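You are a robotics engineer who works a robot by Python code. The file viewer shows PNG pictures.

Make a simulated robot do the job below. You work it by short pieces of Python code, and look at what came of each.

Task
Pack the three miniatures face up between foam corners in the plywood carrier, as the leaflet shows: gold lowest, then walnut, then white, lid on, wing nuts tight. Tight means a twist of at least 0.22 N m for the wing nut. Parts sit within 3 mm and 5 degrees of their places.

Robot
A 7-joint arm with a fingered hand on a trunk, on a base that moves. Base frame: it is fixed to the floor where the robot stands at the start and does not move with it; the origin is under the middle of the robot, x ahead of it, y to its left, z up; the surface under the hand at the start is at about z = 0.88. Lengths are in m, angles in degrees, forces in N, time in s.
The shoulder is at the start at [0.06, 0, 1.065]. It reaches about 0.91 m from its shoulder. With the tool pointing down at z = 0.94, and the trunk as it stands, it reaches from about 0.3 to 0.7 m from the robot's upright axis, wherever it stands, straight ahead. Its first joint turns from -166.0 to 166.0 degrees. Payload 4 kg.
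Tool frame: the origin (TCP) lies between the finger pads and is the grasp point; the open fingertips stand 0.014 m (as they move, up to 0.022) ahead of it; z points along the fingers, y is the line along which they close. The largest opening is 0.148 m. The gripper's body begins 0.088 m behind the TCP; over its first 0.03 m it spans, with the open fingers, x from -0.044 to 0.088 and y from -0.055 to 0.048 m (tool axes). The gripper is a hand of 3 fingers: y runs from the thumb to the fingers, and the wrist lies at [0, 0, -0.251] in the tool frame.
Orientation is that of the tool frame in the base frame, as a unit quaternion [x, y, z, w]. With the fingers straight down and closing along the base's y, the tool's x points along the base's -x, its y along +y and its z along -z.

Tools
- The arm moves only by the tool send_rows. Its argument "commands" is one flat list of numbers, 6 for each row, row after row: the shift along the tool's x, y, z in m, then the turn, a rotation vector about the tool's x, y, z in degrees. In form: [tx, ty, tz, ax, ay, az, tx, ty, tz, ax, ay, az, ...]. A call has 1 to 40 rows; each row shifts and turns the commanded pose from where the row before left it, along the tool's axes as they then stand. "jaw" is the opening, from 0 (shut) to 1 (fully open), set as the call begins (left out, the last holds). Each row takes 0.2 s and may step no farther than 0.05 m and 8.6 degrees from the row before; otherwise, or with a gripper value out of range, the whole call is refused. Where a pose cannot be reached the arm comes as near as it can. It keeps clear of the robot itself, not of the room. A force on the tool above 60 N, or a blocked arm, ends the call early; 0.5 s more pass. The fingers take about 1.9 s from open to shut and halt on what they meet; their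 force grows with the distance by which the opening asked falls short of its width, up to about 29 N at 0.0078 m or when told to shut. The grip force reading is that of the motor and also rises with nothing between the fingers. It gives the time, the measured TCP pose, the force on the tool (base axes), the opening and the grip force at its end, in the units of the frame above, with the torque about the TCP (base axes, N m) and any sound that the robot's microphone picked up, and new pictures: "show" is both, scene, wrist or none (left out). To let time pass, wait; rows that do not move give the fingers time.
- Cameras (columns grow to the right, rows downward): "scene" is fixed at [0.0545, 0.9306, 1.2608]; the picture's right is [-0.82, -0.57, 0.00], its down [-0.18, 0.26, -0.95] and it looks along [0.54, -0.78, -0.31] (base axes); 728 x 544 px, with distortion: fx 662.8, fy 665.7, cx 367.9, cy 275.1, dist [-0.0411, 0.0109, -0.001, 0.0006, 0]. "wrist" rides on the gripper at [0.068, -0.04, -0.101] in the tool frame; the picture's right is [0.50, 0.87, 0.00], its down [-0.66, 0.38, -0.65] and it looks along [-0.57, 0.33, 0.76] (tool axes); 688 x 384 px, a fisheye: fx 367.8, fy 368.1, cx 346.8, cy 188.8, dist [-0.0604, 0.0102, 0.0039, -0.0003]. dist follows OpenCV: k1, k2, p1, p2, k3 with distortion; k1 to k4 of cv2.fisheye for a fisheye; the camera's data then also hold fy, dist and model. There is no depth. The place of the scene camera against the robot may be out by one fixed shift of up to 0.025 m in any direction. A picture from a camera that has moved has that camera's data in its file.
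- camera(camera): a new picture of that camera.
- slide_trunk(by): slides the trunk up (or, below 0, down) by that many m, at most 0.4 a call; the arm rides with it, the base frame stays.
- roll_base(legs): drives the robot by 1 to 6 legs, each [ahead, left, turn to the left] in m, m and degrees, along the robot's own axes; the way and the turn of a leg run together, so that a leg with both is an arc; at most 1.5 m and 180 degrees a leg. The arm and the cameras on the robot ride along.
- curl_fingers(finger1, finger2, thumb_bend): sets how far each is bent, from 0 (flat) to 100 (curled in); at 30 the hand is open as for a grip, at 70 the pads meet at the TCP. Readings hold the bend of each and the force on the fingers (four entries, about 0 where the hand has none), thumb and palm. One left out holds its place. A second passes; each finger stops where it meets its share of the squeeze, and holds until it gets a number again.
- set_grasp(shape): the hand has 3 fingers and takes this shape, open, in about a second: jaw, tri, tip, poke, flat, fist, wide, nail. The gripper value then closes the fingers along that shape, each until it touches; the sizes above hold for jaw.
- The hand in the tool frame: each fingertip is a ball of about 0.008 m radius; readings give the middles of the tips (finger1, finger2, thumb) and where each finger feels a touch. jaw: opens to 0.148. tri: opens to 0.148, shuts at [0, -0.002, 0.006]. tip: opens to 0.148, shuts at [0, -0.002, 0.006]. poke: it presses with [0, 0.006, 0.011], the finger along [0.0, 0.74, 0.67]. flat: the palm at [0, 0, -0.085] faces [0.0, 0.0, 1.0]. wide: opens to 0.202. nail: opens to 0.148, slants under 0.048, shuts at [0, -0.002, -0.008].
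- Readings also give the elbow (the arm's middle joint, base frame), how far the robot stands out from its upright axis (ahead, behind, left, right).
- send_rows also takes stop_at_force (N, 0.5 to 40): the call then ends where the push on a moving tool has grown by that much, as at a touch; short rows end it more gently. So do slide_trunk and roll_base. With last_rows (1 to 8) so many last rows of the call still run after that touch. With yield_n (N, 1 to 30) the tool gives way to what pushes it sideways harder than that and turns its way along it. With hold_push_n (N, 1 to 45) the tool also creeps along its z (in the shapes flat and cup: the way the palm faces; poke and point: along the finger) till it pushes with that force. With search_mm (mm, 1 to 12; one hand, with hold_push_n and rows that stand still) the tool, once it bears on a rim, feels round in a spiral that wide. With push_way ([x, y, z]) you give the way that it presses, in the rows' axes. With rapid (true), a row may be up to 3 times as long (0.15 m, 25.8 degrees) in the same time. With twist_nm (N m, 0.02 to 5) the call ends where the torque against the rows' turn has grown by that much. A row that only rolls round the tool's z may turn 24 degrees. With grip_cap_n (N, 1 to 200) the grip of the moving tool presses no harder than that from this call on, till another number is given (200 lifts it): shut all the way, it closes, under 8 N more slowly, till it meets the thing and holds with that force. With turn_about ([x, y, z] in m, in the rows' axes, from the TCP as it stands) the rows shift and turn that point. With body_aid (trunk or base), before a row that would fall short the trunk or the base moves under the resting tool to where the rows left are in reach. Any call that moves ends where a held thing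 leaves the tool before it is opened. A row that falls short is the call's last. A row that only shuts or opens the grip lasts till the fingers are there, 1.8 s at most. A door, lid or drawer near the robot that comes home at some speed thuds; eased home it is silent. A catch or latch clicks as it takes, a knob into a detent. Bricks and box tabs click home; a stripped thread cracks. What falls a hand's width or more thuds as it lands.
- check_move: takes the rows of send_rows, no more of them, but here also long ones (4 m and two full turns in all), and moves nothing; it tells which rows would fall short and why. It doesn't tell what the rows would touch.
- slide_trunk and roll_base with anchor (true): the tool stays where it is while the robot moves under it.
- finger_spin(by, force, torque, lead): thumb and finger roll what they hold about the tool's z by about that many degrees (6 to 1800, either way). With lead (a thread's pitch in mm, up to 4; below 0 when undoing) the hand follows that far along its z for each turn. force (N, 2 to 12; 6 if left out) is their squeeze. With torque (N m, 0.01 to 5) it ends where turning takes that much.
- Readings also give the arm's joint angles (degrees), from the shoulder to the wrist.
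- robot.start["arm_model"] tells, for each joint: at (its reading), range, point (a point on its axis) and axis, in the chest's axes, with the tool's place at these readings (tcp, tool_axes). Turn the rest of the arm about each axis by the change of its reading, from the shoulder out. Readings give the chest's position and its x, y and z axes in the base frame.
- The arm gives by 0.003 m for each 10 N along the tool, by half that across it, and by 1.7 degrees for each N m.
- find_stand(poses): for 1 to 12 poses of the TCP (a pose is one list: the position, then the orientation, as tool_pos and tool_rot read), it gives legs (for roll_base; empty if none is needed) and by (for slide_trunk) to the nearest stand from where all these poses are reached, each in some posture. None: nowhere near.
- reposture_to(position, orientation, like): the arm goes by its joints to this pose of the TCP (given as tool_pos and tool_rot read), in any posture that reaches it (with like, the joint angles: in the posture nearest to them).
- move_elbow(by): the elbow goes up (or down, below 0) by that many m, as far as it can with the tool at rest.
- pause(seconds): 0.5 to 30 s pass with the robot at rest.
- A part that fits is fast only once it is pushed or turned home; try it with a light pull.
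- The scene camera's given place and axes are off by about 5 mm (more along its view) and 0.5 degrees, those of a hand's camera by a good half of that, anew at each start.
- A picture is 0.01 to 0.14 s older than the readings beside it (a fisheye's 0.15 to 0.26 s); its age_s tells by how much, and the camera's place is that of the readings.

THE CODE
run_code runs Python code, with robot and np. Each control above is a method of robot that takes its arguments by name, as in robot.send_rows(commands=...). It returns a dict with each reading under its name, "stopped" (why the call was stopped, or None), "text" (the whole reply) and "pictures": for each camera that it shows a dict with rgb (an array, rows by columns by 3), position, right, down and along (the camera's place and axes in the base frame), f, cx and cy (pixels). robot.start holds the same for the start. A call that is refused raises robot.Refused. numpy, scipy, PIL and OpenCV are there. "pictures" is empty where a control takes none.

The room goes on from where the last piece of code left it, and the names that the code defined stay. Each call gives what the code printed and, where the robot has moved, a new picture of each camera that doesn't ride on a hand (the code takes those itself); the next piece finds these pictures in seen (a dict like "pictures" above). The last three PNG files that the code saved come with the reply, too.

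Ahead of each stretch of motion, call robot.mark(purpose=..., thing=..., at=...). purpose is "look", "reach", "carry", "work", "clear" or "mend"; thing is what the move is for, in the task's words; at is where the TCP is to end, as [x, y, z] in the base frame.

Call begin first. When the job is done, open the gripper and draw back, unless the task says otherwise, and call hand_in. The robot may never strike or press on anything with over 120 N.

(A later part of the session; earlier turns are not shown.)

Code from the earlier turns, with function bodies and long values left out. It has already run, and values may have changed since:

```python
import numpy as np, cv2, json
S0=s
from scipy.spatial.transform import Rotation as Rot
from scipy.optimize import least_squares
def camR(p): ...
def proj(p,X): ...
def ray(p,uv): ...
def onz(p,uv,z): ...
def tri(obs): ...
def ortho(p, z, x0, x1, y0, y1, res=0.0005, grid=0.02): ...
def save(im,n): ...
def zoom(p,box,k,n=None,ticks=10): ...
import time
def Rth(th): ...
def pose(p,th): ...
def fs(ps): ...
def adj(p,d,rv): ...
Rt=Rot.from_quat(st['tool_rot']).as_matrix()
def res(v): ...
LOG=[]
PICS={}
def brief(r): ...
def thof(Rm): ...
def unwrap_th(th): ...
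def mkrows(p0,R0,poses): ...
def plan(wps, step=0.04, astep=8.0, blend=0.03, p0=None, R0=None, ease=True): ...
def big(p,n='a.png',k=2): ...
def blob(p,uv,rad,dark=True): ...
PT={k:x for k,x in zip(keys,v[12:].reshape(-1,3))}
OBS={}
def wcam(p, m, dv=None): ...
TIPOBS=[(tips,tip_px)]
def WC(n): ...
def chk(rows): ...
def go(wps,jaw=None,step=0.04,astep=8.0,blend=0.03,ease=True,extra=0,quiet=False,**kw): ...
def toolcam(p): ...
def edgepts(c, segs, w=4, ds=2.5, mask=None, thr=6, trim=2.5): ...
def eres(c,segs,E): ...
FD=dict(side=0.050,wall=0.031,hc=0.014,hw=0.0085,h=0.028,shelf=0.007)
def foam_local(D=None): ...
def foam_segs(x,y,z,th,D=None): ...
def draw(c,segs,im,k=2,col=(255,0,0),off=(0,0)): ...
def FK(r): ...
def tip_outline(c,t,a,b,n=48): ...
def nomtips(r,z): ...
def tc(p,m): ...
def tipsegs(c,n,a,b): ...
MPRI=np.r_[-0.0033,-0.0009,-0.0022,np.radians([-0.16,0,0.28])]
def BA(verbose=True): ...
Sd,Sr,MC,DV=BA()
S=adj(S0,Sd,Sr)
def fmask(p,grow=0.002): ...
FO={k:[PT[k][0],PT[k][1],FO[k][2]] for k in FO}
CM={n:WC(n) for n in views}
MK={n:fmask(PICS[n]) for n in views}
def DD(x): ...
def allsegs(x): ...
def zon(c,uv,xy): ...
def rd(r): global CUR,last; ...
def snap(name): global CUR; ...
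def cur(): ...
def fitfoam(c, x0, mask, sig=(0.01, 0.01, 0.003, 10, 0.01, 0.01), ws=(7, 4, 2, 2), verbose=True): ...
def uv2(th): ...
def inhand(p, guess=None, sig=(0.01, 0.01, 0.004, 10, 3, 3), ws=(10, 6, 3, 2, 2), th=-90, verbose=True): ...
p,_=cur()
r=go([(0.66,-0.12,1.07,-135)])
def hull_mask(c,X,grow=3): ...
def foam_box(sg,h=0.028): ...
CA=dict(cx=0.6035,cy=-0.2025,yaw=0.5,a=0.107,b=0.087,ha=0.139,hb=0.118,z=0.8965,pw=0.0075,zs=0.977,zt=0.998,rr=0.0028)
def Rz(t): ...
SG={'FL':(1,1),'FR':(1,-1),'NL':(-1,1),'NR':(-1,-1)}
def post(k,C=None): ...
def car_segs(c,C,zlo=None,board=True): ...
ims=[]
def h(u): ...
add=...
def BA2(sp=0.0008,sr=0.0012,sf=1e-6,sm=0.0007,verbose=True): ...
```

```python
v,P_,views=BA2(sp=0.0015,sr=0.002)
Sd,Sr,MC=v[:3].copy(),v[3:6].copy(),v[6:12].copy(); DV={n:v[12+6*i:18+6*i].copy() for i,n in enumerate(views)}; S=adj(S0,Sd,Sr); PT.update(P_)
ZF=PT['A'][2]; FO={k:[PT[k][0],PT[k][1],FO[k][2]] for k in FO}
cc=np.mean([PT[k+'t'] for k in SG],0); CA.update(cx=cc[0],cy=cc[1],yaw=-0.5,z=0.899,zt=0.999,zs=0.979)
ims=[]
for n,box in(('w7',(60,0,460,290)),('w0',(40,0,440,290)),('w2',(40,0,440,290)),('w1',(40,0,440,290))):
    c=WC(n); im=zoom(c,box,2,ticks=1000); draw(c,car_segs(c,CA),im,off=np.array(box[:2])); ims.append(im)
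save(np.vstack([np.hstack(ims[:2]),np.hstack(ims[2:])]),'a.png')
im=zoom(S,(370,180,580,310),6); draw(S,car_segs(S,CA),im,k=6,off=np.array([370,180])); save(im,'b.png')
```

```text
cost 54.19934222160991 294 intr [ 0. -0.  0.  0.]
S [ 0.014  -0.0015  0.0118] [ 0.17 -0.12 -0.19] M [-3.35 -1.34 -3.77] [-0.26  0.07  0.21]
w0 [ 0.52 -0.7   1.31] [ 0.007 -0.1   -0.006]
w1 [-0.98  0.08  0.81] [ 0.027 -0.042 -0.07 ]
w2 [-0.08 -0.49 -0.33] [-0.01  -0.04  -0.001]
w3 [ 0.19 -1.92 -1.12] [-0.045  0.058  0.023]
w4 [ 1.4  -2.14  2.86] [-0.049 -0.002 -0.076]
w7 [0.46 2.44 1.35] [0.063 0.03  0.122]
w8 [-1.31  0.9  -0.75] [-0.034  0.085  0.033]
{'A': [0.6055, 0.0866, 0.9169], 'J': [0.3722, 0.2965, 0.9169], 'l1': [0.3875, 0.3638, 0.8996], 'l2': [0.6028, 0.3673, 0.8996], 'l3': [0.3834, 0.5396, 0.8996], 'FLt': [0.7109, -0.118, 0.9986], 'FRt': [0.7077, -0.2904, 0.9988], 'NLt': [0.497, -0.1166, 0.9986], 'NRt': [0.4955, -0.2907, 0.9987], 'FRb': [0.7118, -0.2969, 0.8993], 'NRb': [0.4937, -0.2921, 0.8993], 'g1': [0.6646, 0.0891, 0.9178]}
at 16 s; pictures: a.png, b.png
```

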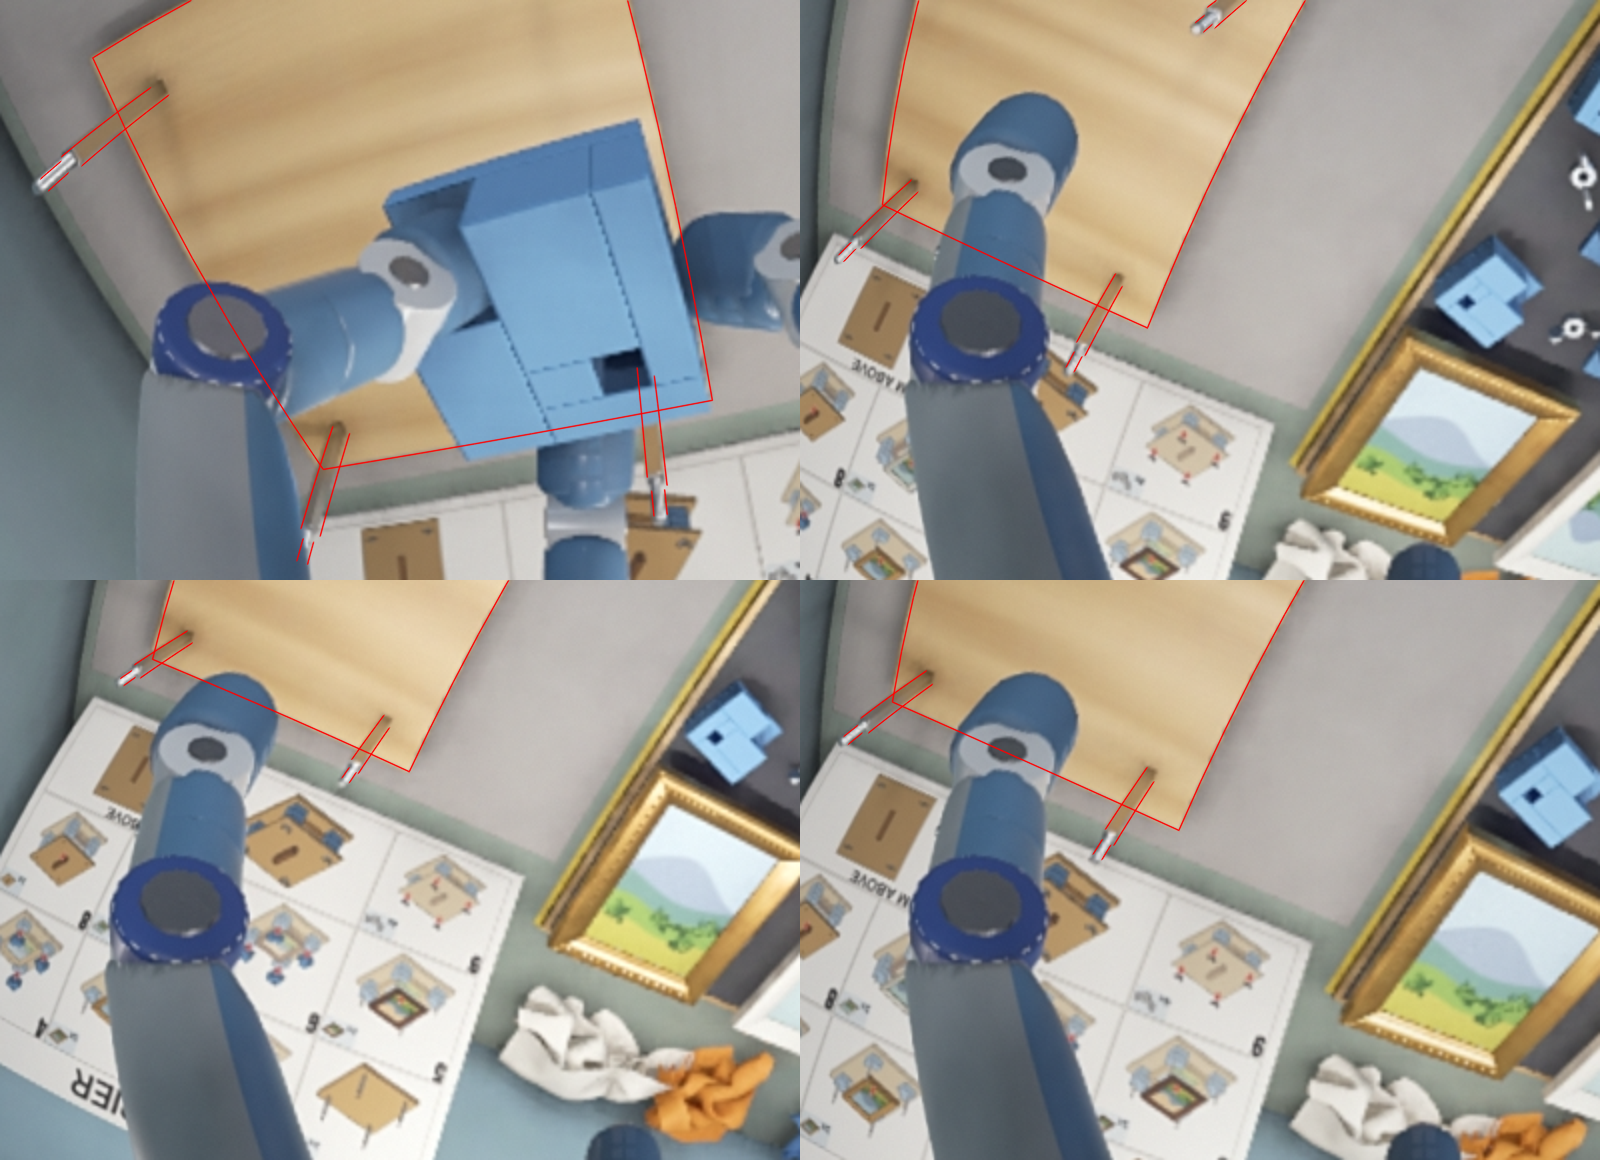

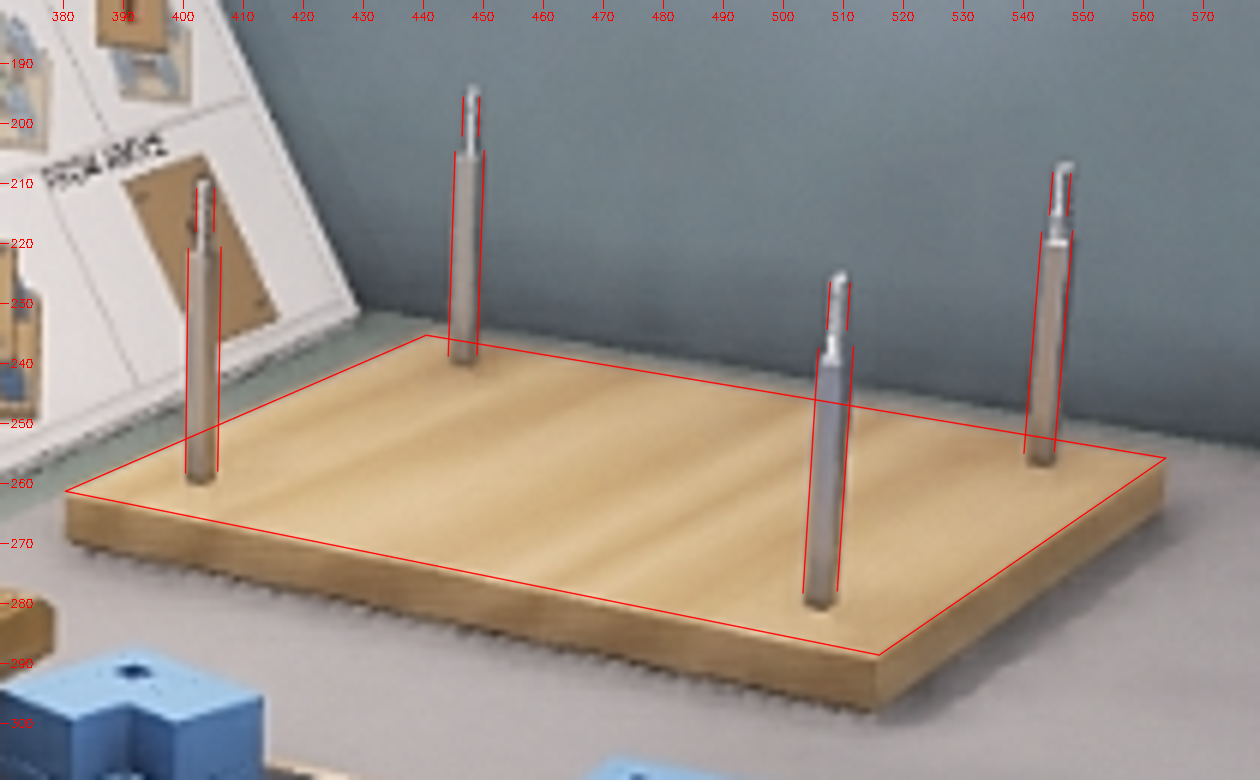

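```python
PRES={n:list('ABCDEFGHIJKL') for n in('S','w0','w1','w2','w3','w4')}; PRES['w7']=['A','H']; PRES['w8']=[]
MK['w5']=None
ck=['cx','cy','yaw','a','b','ha','hb','z','pw','rr']
def EBA(views,sp=0.001,sr=0.0015,ws=(3,2,1.5),zlo={}):
    global Sd,Sr,MC,ZF,S
    fk=list(FO); nv=len(views)
    x=np.r_[Sd,Sr,MC,np.concatenate([DV.get(n,np.zeros(6)) for n in views]),np.array([FO[k] for k in fk]).ravel(),ZF,[FD[k] for k in('side','wall','hc','hw')],[CA[k] for k in ck]]
    i0=12+6*nv; i1=i0+36; i2=i1+5
    sc=np.ones(len(x))*0.001; sc[i0+2:i1:3]=0.1; sc[i2+2]=0.1
    def cam(x,n): return adj(S0,x[:3],x[3:6]) if n=='S' else wcam(PICS[n],x[6:12],x[12+6*views.index(n):][:6])
    def world(x):
        D=dict(zip(('side','wall','hc','hw'),x[i1+1:i2])); C=dict(CA); C.update(zip(ck,x[i2:])); Lc=foam_local(D)
        return {k:Lc@Rz(x[i0+3*i+2]).T+[x[i0+3*i],x[i0+3*i+1],x[i1]] for i,k in enumerate(fk)},C
    def segs(c,n,Wd): return np.concatenate([car_segs(c,Wd[1],zlo.get(n))]+[Wd[0][k] for k in PRES.get(n,[])])
    al=['S']+views
    pk=[k for k in PT if k[0] in 'lg' and sum(1 for n in al if (n,k) in OBS)>1]
    x=np.r_[x,np.array([PT[k] for k in pk]).ravel()]; sc=np.r_[sc,np.ones(3*len(pk))*0.001]; i3=i2+len(ck)
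    for w_ in ws:
        Wd=world(x); Es={}
        for n in al:
            c=cam(x,n); Es[n]=edgepts(c,segs(c,n,Wd),w=w_,mask=MK.get(n),thr=4)
        def f(x):
            Wd=world(x); r=[]; X=x[i3:].reshape(-1,3)
            for n in al:
                c=cam(x,n); e=eres(c,segs(c,n,Wd),Es[n])/0.25; r.append(0.45*np.sign(e)*np.sqrt(2*np.log1p(e*e/2)))
                ii=[i for i,k in enumerate(pk) if (n,k) in OBS]
                if ii: r.append(((proj(c,X[ii])-np.array([OBS[n,pk[i]] for i in ii]))/np.array([0.25 if pk[i][0]=='l' else 0.8 for i in ii])[:,None]).ravel())
            D=x[12:i0].reshape(-1,6)
            r+=[D[:,:3].ravel()/sp,D[:,3:].ravel()/sr,x[:3]/0.03,x[3:6]/np.radians(0.4),(x[6:9]-MPRI[:3])/0.001,x[9:12]/np.radians(0.25)]
            return np.concatenate(r)
        o=least_squares(f,x,x_scale=sc,max_nfev=12); x=o.x
    sd=np.sqrt(np.diag(np.linalg.pinv(o.jac.T@o.jac)))
    Sd,Sr,MC=x[:3].copy(),x[3:6].copy(),x[6:12].copy(); S=adj(S0,Sd,Sr); ZF=x[i1]; FD.update(zip(('side','wall','hc','hw'),x[i1+1:i2])); CA.update(zip(ck,x[i2:i3]))
    for i,k in enumerate(fk): FO[k]=list(x[i0+3*i:i0+3*i+3])
    for i,k in enumerate(pk): PT[k]=x[i3+3*i:i3+3*i+3].copy()
    print('cost',o.cost,len(o.fun),'S',Sd.round(4),np.degrees(Sr).round(2),'M',(MC[:3]*1e3).round(2),np.degrees(MC[3:]).round(2),(sd[6:9]*1e3).round(2))
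    Wd=world(x)
    for i,n in enumerate(views):
        DV[n]=x[12+6*i:18+6*i].copy(); c=cam(x,n); print(n,(DV[n][:3]*1e3).round(2),np.degrees(DV[n][3:]).round(2),len(Es[n][0]),np.median(np.abs(eres(c,segs(c,n,Wd),Es[n]))).round(2))
    print('ZF',round(ZF,4),{k:round(float(v_),5) for k,v_ in FD.items()}); print({k:round(float(v_),4) for k,v_ in CA.items()},(sd[i2:i3]*1e3).round(2))
CA.update(z=0.8985,zs=0.977,zt=0.998)
t=time.time(); EBA(['w0','w1','w2','w3','w4','w7','w8']); print(time.time()-t)
print({k:post(k).round(4) for k in SG})
```

```text
cost 222.06306293524182 4180 S [0.0094 0.0081 0.0131] [ 0.26 -0.05 -0.14] M [-3.15 -2.04 -3.16] [-0.22  0.05  0.26] [0.68 0.83 0.87]
w0 [ 0.21 -0.79  1.03] [ 0.   -0.07 -0.04] 663 0.11
w1 [-1.03  0.1   0.72] [-0.   -0.07 -0.11] 605 0.1
w2 [ 0.17 -0.65  0.26] [-0.01 -0.04 -0.01] 486 0.12
w3 [-0.22 -0.24 -2.5 ] [-0.06  0.02 -0.02] 540 0.09
w4 [0.69 0.09 0.74] [-0.05  0.07 -0.02] 614 0.08
w7 [ 0.76  1.49 -0.09] [ 0.13 -0.02  0.19] 344 0.11
w8 [-0.59  0.01 -0.18] [-0.1   0.05  0.02] 104 0.11
ZF 0.9122 {'side': 0.05067, 'wall': 0.03151, 'hc': 0.01423, 'hw': 0.00891, 'h': 0.028, 'shelf': 0.007}
{'cx': 0.605, 'cy': -0.2068, 'yaw': -0.5864, 'a': 0.1087, 'b': 0.0885, 'ha': 0.1409, 'hb': 0.1205, 'z': 0.8926, 'pw': 0.0073, 'zs': 0.977, 'zt': 0.998, 'rr': 0.0023} [1.08e+00 1.04e+00 1.55e+02 3.20e-01 2.60e-01 4.10e-01 3.50e-01 1.42e+00
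 8.00e-02 1.20e-01]
84.40496683120728
{'FL': array([ 0.7146, -0.1195,  0.    ]), 'FR': array([ 0.7128, -0.2964,  0.    ]), 'NL': array([ 0.4972, -0.1173,  0.    ]), 'NR': array([ 0.4954, -0.2942,  0.    ])}
at 16 s; pictures: none, as the robot has not moved
```

```python
Fm=np.diag([-1.,1,-1])
def toolpose(c,p):
    t=toolcam(p); Rm=camR(c).T@camR(t); return c['position']-Rm@t['position'],Rm
NOTCH={'FL':-135,'FR':-225,'NL':-45,'NR':-315}
def hole_target(xh,k,ztop,th_ref=None):
    # TCP pose that puts the held foam's hole on post k with its top at ztop
    th=NOTCH[k]+CA['yaw']-(xh[3]+90)
    if th_ref is not None: th+=360*np.round((th_ref-th)/360)
    Rm=Rth(th); P=post(k)+[0,0,ztop]; return np.r_[P-Rm@Fm@xh[:3],th]
xh,sg,c=inhand(PICS['w8'],[-0.0005,0.0068,0.0043,-89])
CUR=toolpose(WC('w8'),PICS['w8']); print(CUR[0],last['tool_pos'])
T=hole_target(xh,'FL',1.038); print(T)
r=go([T],step=0.025); p=snap('w9')
xh,sg,c=inhand(p,xh[:4]); MK['w9']=fmask(p)|hull_mask(c,foam_box(sg))
im=cv2.resize(p['rgb'],None,fx=2,fy=2,interpolation=cv2.INTER_CUBIC); draw(c,sg,im); c=WC('w9'); draw(c,car_segs(c,CA),im,col=(0,160,0)); save(im,'a.png')
zoom(robot.camera(camera='scene')['pictures']['scene'],(360,140,460,270),8,'b.png')
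```

```text
foam [0.     0.0067 0.0023] [-89.41  -0.49   0.66] n 119 med 0.23
[ 0.65835119 -0.11880951  1.06756353] [0.6604, -0.1177, 1.068]
[ 7.09800344e-01 -1.24085354e-01  1.03567513e+00 -1.36177569e+02]
t 16.9 stop None pos [0.7099, -0.125, 1.0377] th -136.16 z [ 0.0042  0.0047 -1.    ] F [-1.3, -0.2, -0.2] T [0.01, 0.01, -0.04] gap 0.0405 gf 13.2
foam [-0.0007  0.0062  0.0028] [-8.898e+01  4.500e-01 -5.000e-02] n 124 med 0.19
at 17 s; pictures: scene, a.png, b.png
```

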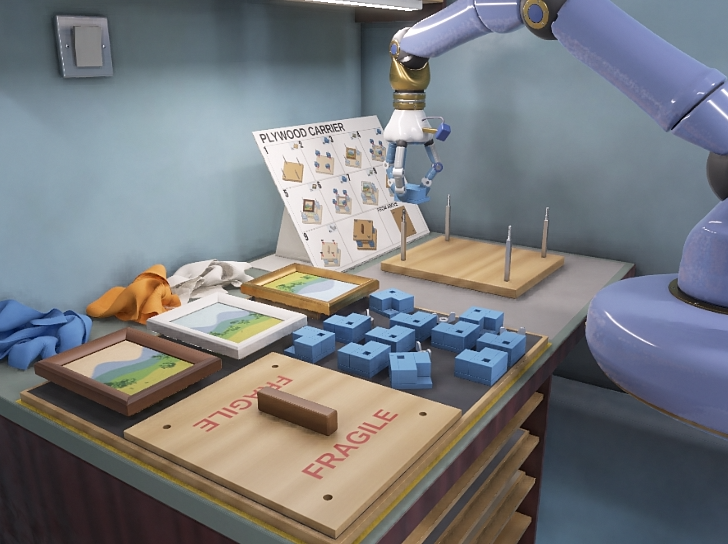

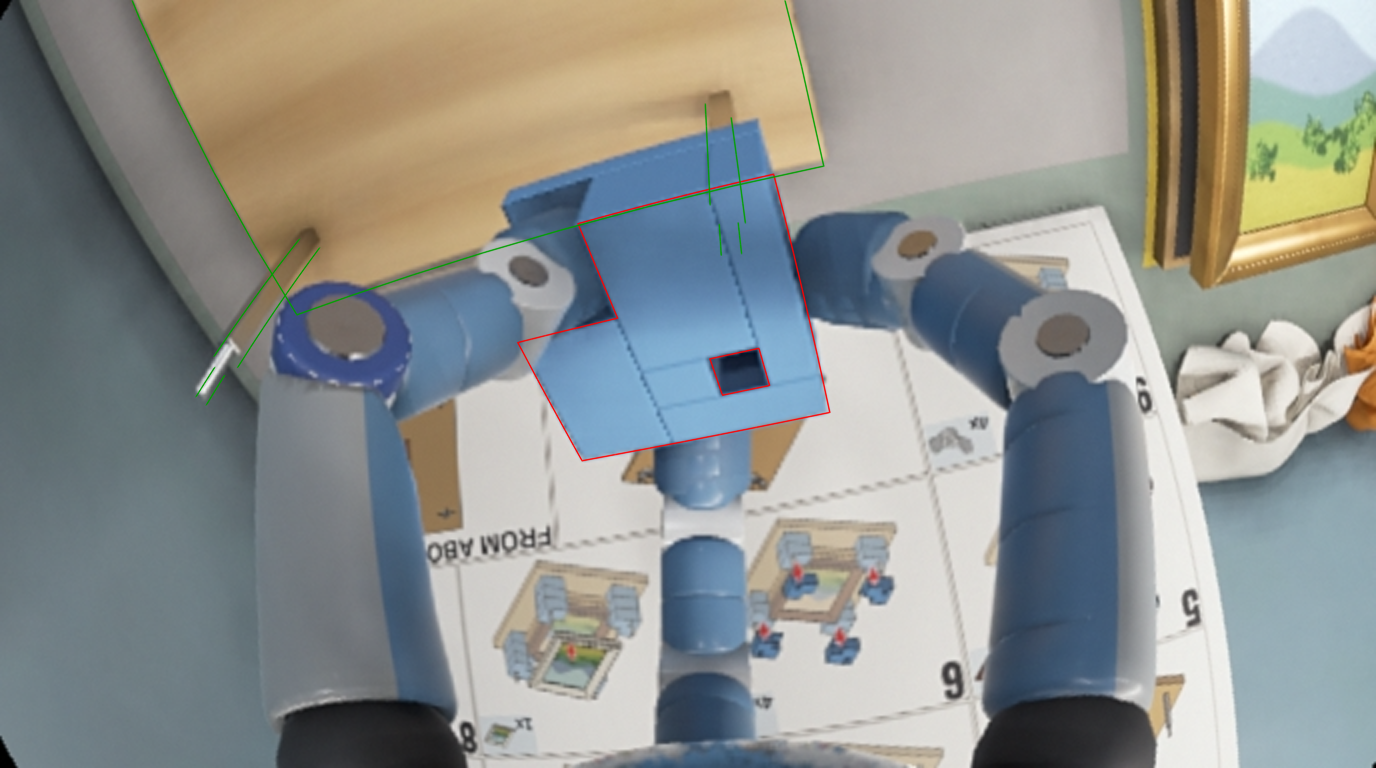

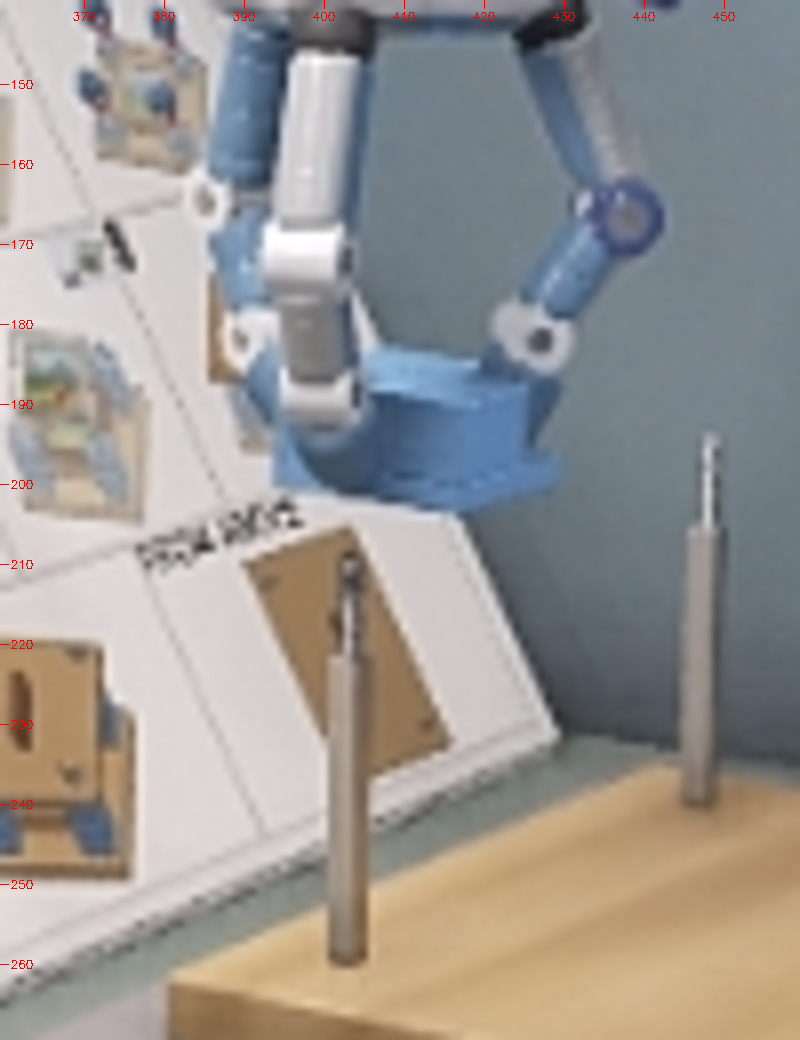

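```python
def locate(n,segfun,sp=0.002,sr=0.0015,ws=(6,3,2,1.5),mask=None,verbose=True):
    p=PICS[n]; dv=np.zeros(6); mask=MK.get(n) if mask is None else mask
    for w_ in ws:
        c=wcam(p,MC,dv); sg=segfun(c); E=edgepts(c,sg,w=w_,mask=mask,thr=4)
        def f(dv):
            e=eres(wcam(p,MC,dv),sg,E)/(0.15*w_); return np.r_[0.6*np.sign(e)*np.sqrt(2*np.log1p(e*e/2)),dv[:3]/sp,dv[3:]/sr]
        o=least_squares(f,dv,x_scale=0.001); dv=o.x
    sd=np.sqrt(np.diag(np.linalg.inv(o.jac.T@o.jac))); DV[n]=dv; c=wcam(p,MC,dv)
    if verbose: print('loc',n,(dv[:3]*1e3).round(2),np.degrees(dv[3:]).round(2),'sd',(sd[:3]*1e3).round(2),'n',len(E[0]),'med %.2f'%np.median(np.abs(eres(c,sg,E))))
    return c
c=locate('w9',lambda c:car_segs(c,CA)); CUR=toolpose(c,PICS['w9'])
H=CUR[0]+CUR[1]@Fm@xh[:3]; print('tool',CUR[0],CUR[1][:,2],thof(CUR[1]),'hole',H,'off',(H-post('FL'))[:2]*1e3)
im=zoom(c,(60,0,460,250),3); draw(c,car_segs(c,CA),im,k=3,off=np.array([60,0])); save(im,'a.png')
# scene check
sc_=robot.camera(camera='scene')['pictures']['scene']; Sx=adj(sc_,Sd,Sr)
sgw=(sg@Fm.T)@CUR[1].T+CUR[0]
im=zoom(Sx,(380,170,440,230),14); draw(Sx,np.concatenate([sgw[:6],sgw[:6]-[0,0,0.028],car_segs(Sx,CA)]),im,k=14,off=np.array([380,170])); save(im,'b.png')
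# commanded orientation so far
Rc=Rt.copy()
for m,t_ in((PICS['w2']['tool_R'],-45),(PICS['w3']['tool_R'],-44),(PICS['w4']['R'],-43.88),(PICS['w6']['R'],-135),(PICS['w7']['R'],-135),(toolpose(WC('w8'),PICS['w8'])[1],T[3])):
    Rc=Rc@m.T@Rth(t_); print(Rc[:,2].round(4),round(thof(Rc),2))
```

```text
loc w9 [ 2.63 -1.69 -0.59] [ 0.03 -0.02 -0.  ] sd [0.31 0.35 0.23] n 164 med 0.11
tool [ 0.71139942 -0.12569977  1.03551938] [ 0.00565013  0.00533945 -0.99996978] -136.05198864745728 hole [ 0.7153997  -0.12093652  1.03837752] off [ 0.79299083 -1.46041416]
[ 0.  0. -1.] -45.0
[ 0.0011  0.0026 -1.    ] -43.92
[ 1.2e-03 -5.0e-04 -1.0e+00] -43.64
[ 7.e-04  0.e+00 -1.e+00] -134.92
[-1.1e-03  3.0e-04 -1.0e+00] -134.86
[ 0.0015  0.0026 -1.    ] -136.09
at 17 s; pictures: a.png, b.png
```

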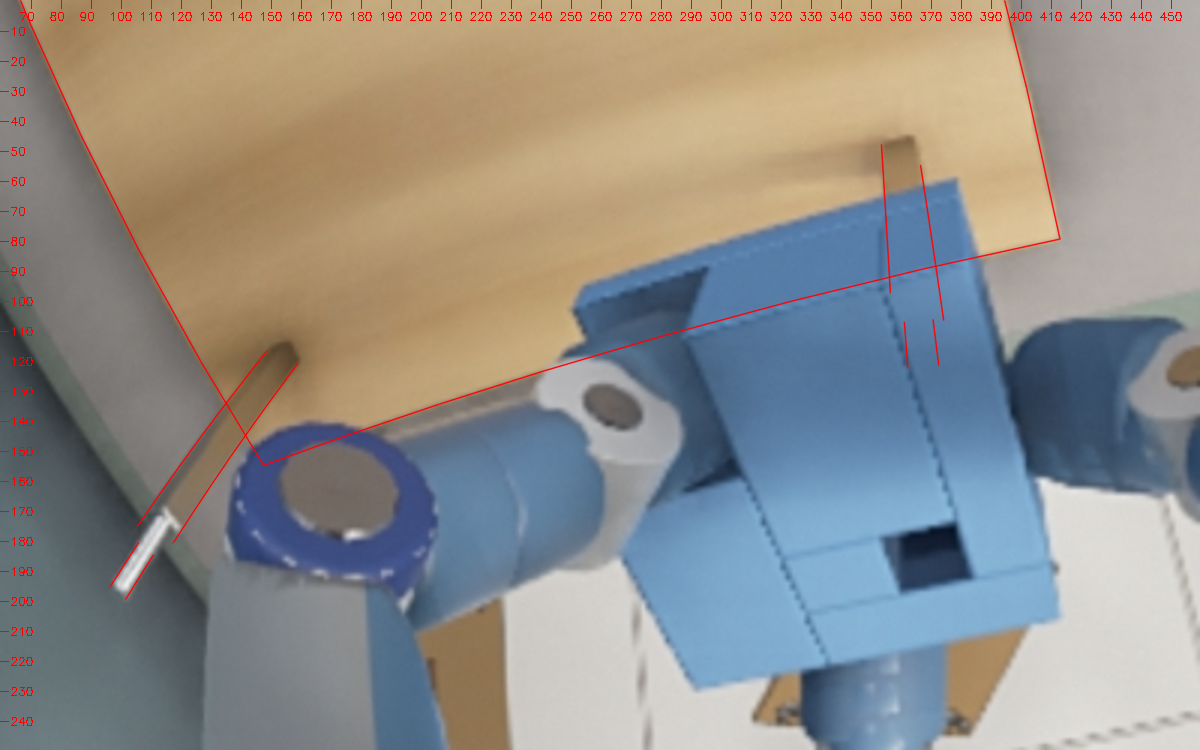

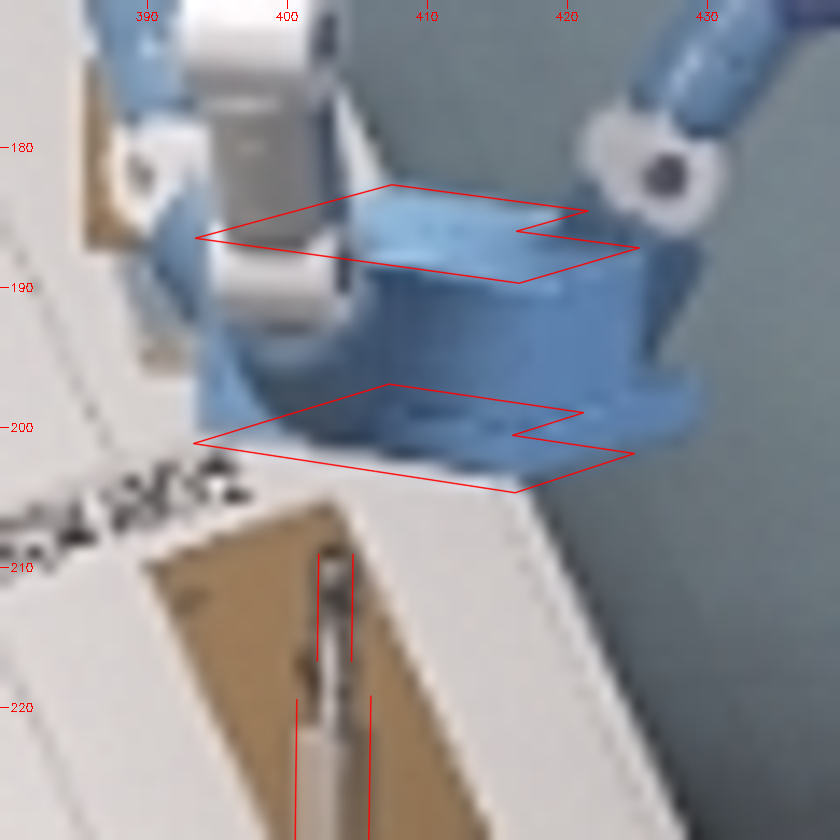

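```python
RC=Rc.copy(); FD['h']=0.0265; CA.update(zs=0.9725,zt=0.9955)
def send(rows,**a):
    global RC
    r=rd(robot.send_rows(commands=[float(x) for x in rows],**a)); LOG[-1]['rows']=rows
    R_=RC.copy()
    for i in range(0,len(rows),6): R_=R_@Rot.from_rotvec(np.radians(rows[i+3:i+6])).as_matrix()
    Rm=Rot.from_quat(r['tool_rot']).as_matrix()
    if np.degrees(Rot.from_matrix(Rm.T@R_).magnitude())>1.5: print('orientation resync'); R_=Rm
    RC=R_; return r
def go(wps,jaw=None,step=0.04,astep=8.0,blend=0.03,ease=True,extra=0,quiet=False,**kw):
    p0,R0,poses=plan(wps,step,astep,blend,p0=cur()[0],R0=RC,ease=ease)
    rows=mkrows(p0,R0,poses)+[0.0]*6*extra
    ok,t=chk(rows[:240])
    if not ok: raise RuntimeError(t)
    for i in range(0,len(rows),240):
        a=dict(kw)
        if jaw is not None: a['jaw']=float(jaw)
        r=send(rows[i:i+240],**a)
        if r['stopped']: break
    if not quiet: brief(r)
    return r
T=hole_target(xh,'FL',CA['z']+FD['h']-0.002); print(T)
r=go([(T[0],T[1],1.029,T[3]),T],step=0.01,blend=0.002,stop_at_force=4)
p=snap('w10'); big(p); x,sg,c=inhand(p,xh[:4]); print(r['finger forces'],r['joint angles'])
```

```text
[ 7.10544513e-01 -1.24215522e-01  9.14289538e-01 -1.36604712e+02]
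t 22.5 stop stopped in row 14: the force on the tool changed by as much as was asked; the commanded pose now lies on the row's line, as far along as the tool got pos [0.7097, -0.1226, 0.9206] th -136.52 z [-0.0053 -0.0021 -1.    ] F [-1.5, 1.2, 1.3] T [-0.04, 0.08, 0.01] gap 0.0412 gf 14.8
foam [-0.0014  0.0055  0.0033] [-86.56   0.93   1.39] n 122 med 0.24
[9.4, 10.3, 0.0, 0.0, 18.8, 0.1] [-0.7, 57.7, -24.1, 66.4, 23.2, 60.6, -68.1]
at 23 s; pictures: scene, a.png
```

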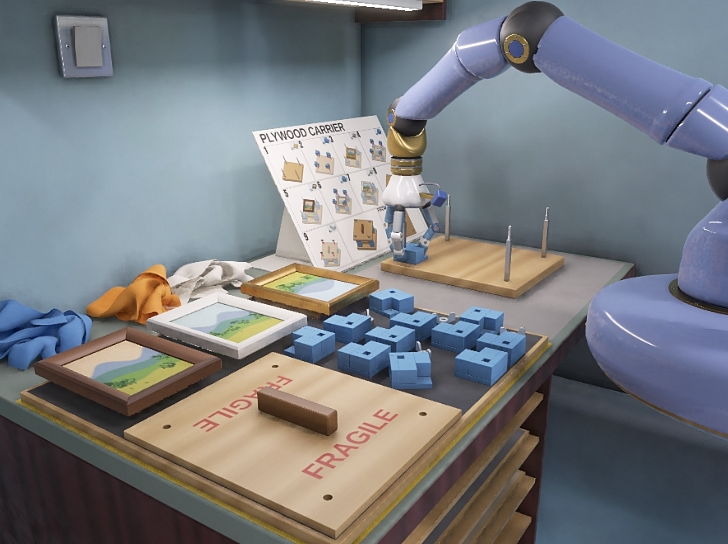

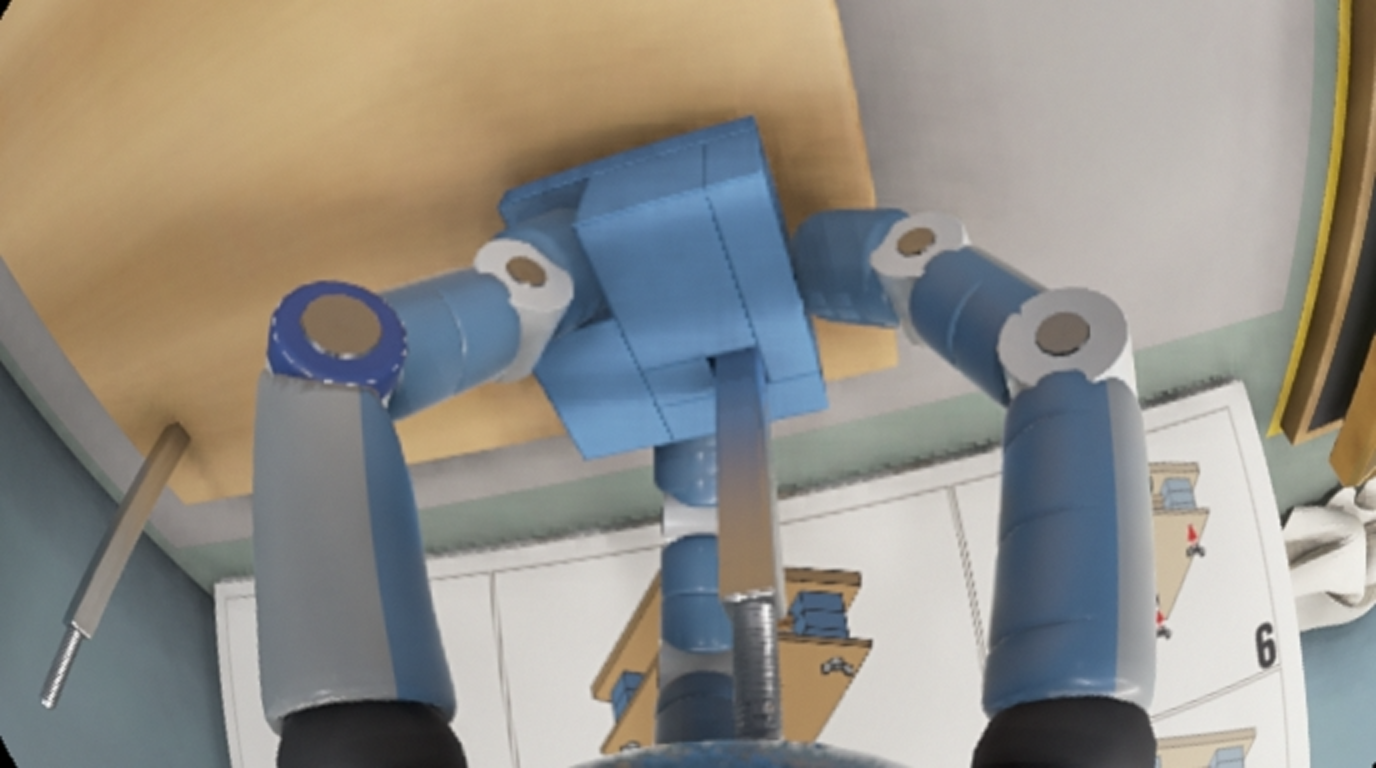

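```python
def postmask(c,C=None,z0=0.92,grow=2):
    m=np.zeros(c['rgb'].shape[:2],np.uint8)
    for k in SG:
        P=post(k); X=np.array([P+[i*0.004,j*0.004,z] for i in(1,-1) for j in(1,-1) for z in np.linspace(z0,1.0,6)])
        if ((X-c['position'])@camR(c)[2]).min()>0.01: m|=hull_mask(c,X,grow)
    return m
robot.mark(purpose='clear',thing='foam corner',at=[0.71,-0.123,1.04])
r=send([0]*6,jaw=0.34); brief(r)
p=snap('w11'); c=WC('w11')
def placed_check(n,k,layer,show=True):
    p=PICS[n]; c=WC(n); zt=CA['z']+FD['h']*layer; sg=foam_segs(*post(k)[:2],zt,NOTCH[k]+CA['yaw'])
    MK[n]=fmask(p)|hull_mask(c,foam_box(sg,FD['h']*layer),grow=8)
    c=locate(n,lambda c:car_segs(c,CA,zlo={kk:(zt if kk==k else CA['z']+FD['h']*LAY[kk]) for kk in SG}))
    x,sg=fitfoam(c,[*post(k)[:2],zt,NOTCH[k]+CA['yaw']],fmask(p)|postmask(c,z0=zt),sig=(0.003,0.003,0.003,5,0.3,0.3),ws=(8,4,2,2))
    print('off',((x[:3]-post(k)-[0,0,zt])*1e3).round(1),'yaw err',round(x[3]-NOTCH[k]-CA['yaw'],1))
    if show:
        im=cv2.resize(p['rgb'],None,fx=2,fy=2,interpolation=cv2.INTER_CUBIC); draw(c,sg,im); draw(c,car_segs(c,CA),im,col=(0,160,0)); save(im,'a.png')
    return c,x
LAY={k:0 for k in SG}
c,x=placed_check('w11','FL',1); LAY['FL']=1
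```

```text
t 23.6 stop None pos [0.7104, -0.1226, 0.9203] th -136.67 z [-0.0026 -0.001  -1.    ] F [-0.2, -0.4, 0.0] T [-0.05, 0.0, -0.01] gap 0.0495 gf 0.0
loc w11 [ 1.65 -1.23 -2.97] [-0.28 -0.22 -0.2 ] sd [0.15 0.08 0.12] n 288 med 0.27
foam [ 0.7158 -0.1195  0.9191] [-1.3246e+02  1.3000e-01 -5.0000e-02] n 134 med 0.23
off [ 1.1 -0.  -0. ] yaw err 3.1
at 24 s; pictures: scene, a.png
```

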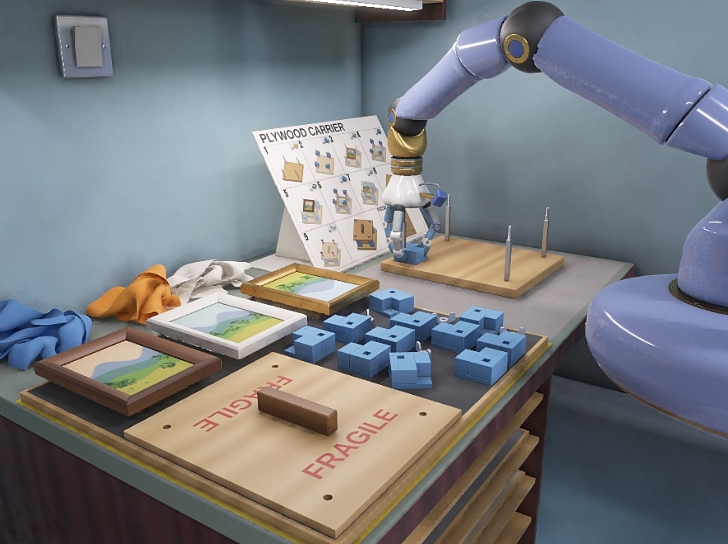

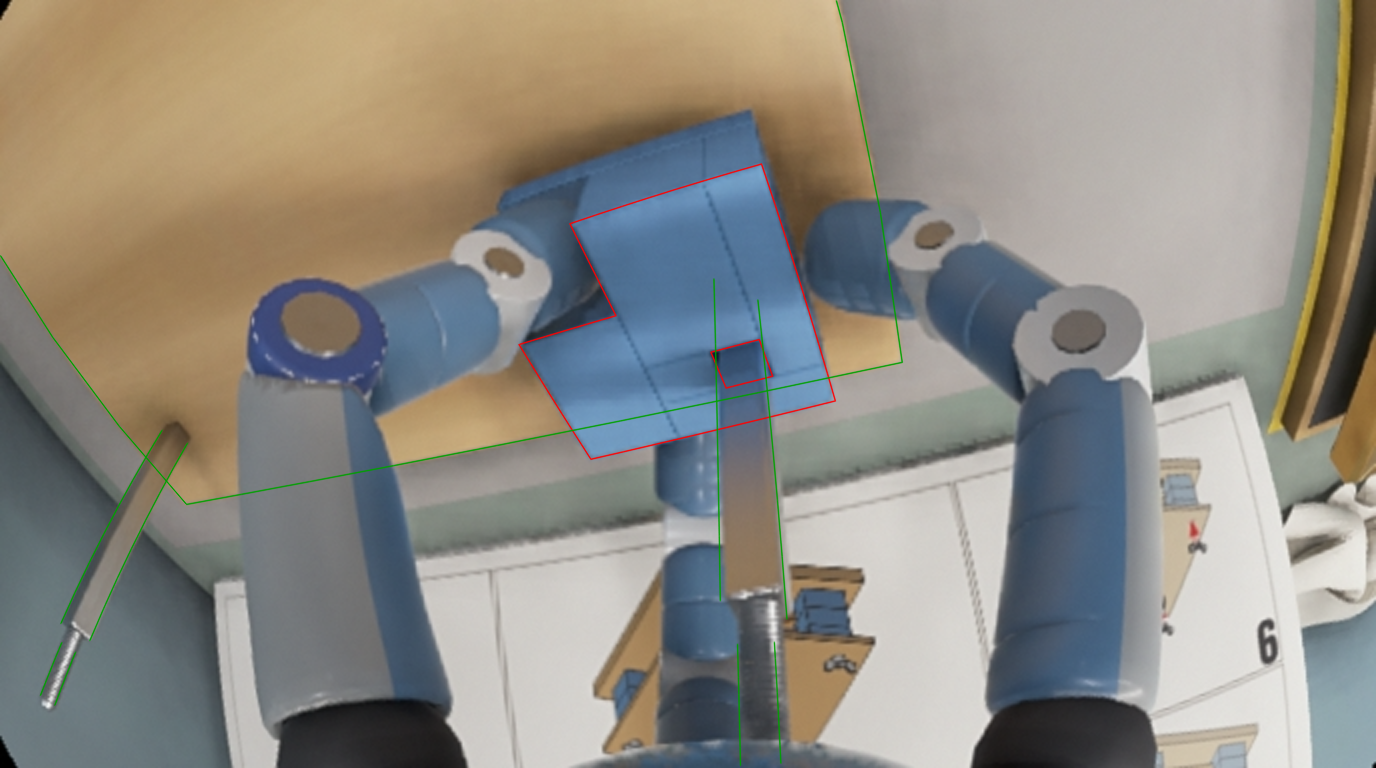

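```python
# scene: vertical corner edges of the frames (top of the side, bottom)
im=zoom(S,(230,255,390,325),9); save(im,'a.png')
save(np.hstack([ortho(WC(n),0.922,0.62,0.85,0.05,0.23,0.0003,0.02) for n in('w2','w8')]),'b.png')
im=zoom(S,(25,285,315,425),5); save(im,'c.png')
```

```text
at 24 s; pictures: a.png, b.png, c.png
```

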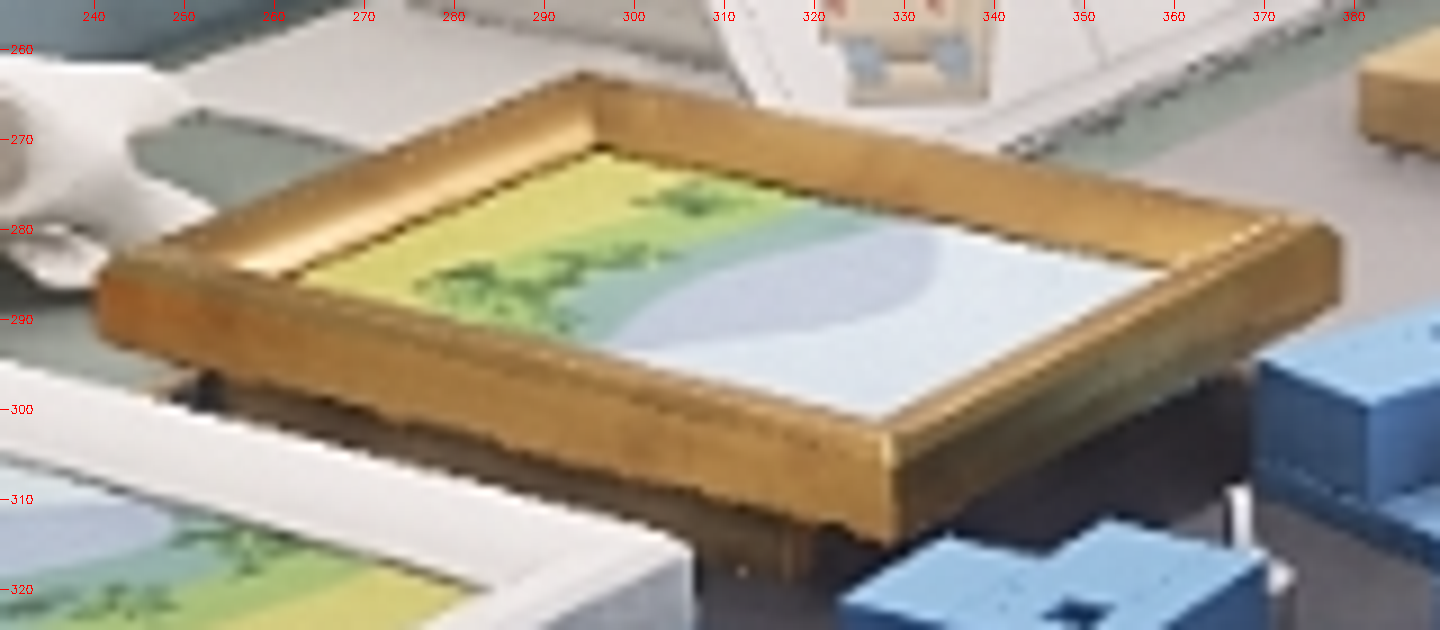

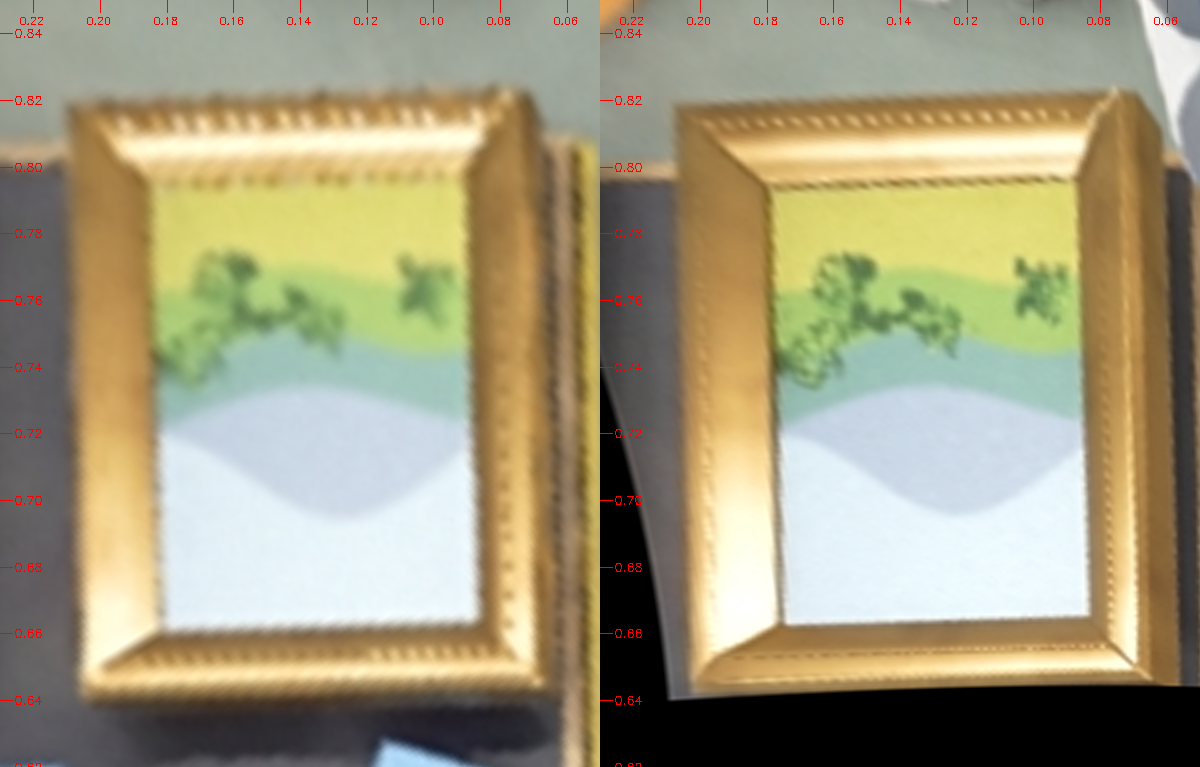

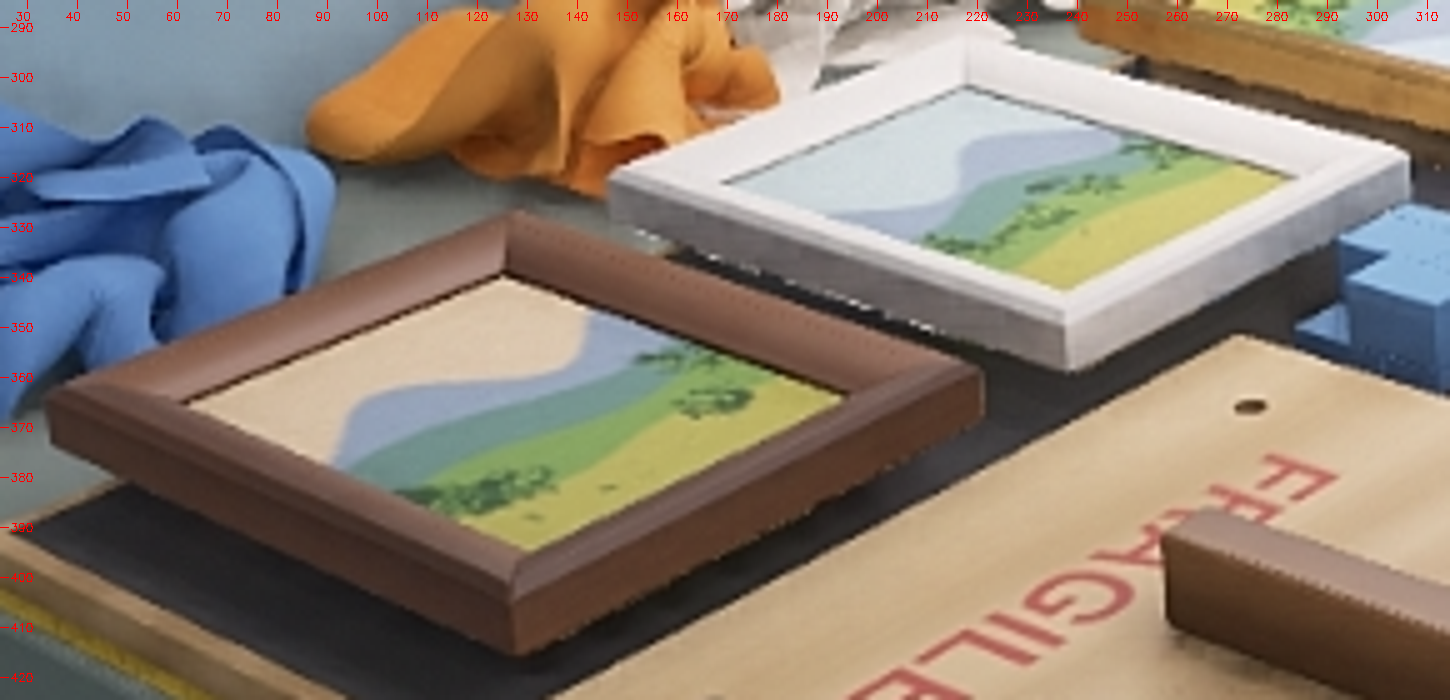

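```python
FRD=dict(L=0.180,W=0.140,hs=0.014,ht=0.018,ch=0.004,lip=0.0235,hl=0.011)
def frame_segs(c,x,D=None,inner=True,Rm=None):
    # x: centre x,y, bottom z, yaw
    D=D or FRD; Rm=Rz(x[3]) if Rm is None else Rm; o=np.array(x[:3]); cl=Rm.T@(c['position']-o)
    def rect(ins,z): a,b=D['L']/2-ins,D['W']/2-ins; return np.array([(a,b,z),(a,-b,z),(-a,-b,z),(-a,b,z)])
    B,Sd_,Tp,In=rect(0,0),rect(0,D['hs']),rect(D['ch'],D['ht']),rect(D['lip'],D['hl']); N=np.array([(1,0,0),(0,-1,0),(-1,0,0),(0,1,0.)]); sg=[]
    vis=[(cl-B[i])@N[i]>0 for i in range(4)]
    for i in range(4):
        j=(i+1)%4
        if vis[i]: sg.append((B[i],B[j]))
        else:
            nn=N[i]*(D['ht']-D['hs'])+np.array([0,0,D['ch']])
            sg.append((Sd_[i],Sd_[j]) if (cl-Sd_[i])@nn>0 else (Tp[i],Tp[j]))
        if vis[i]!=vis[i-1]: sg.append((B[i],Sd_[i]))
        if inner:
            nn=-N[i]*(D['ht']-D['hl'])+np.array([0,0,D['lip']-D['ch']])
            if (cl-In[i])@nn>0.002*np.linalg.norm(cl): sg.append((In[i],In[j]))
    return np.array(sg)@Rm.T+o
zb=0.904
def from3(a,b,c_):
    P=onz(S,[a,b,c_],zb); ctr=(P[1]+P[2])/2; d=P[1]-P[0]; print(np.linalg.norm(P[1]-P[0]),np.linalg.norm(P[2]-P[0])); return [ctr[0],ctr[1],zb,np.degrees(np.arctan2(d[1],d[0]))]
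FRM={'gold':from3((328.5,314.8),(240.7,291.7),(378.2,288)),'white':from3((238.5,359),(146.8,328.5),(306.3,324.5)),'walnut':from3((127.5,416),(34.5,373),(221,367.5))}
print(FRM)
ims=[]
for n in('w2','w7'):
    c=WC(n); im=zoom(c,(288,40,688,290),3,ticks=1000)
    for k in FRM: draw(c,frame_segs(c,FRM[k]),im,k=3,off=np.array([288,40]))
    ims.append(im)
save(np.vstack(ims),'a.png')
```

```text
0.18345049324714455 0.14234730472306437
0.18170495871062603 0.13855811022829095
0.1835566951182252 0.1417480292732694
{'gold': [np.float64(0.7361126353291135), np.float64(0.13937417676447805), 0.904, np.float64(0.2968242400160889)], 'white': [np.float64(0.7351511010815255), np.float64(0.3289690226090107), 0.904, np.float64(1.0060948100881866)], 'walnut': [np.float64(0.7339683806876595), np.float64(0.49890246551079614), 0.904, np.float64(0.7909936784016317)]}
at 24 s; pictures: a.png
```

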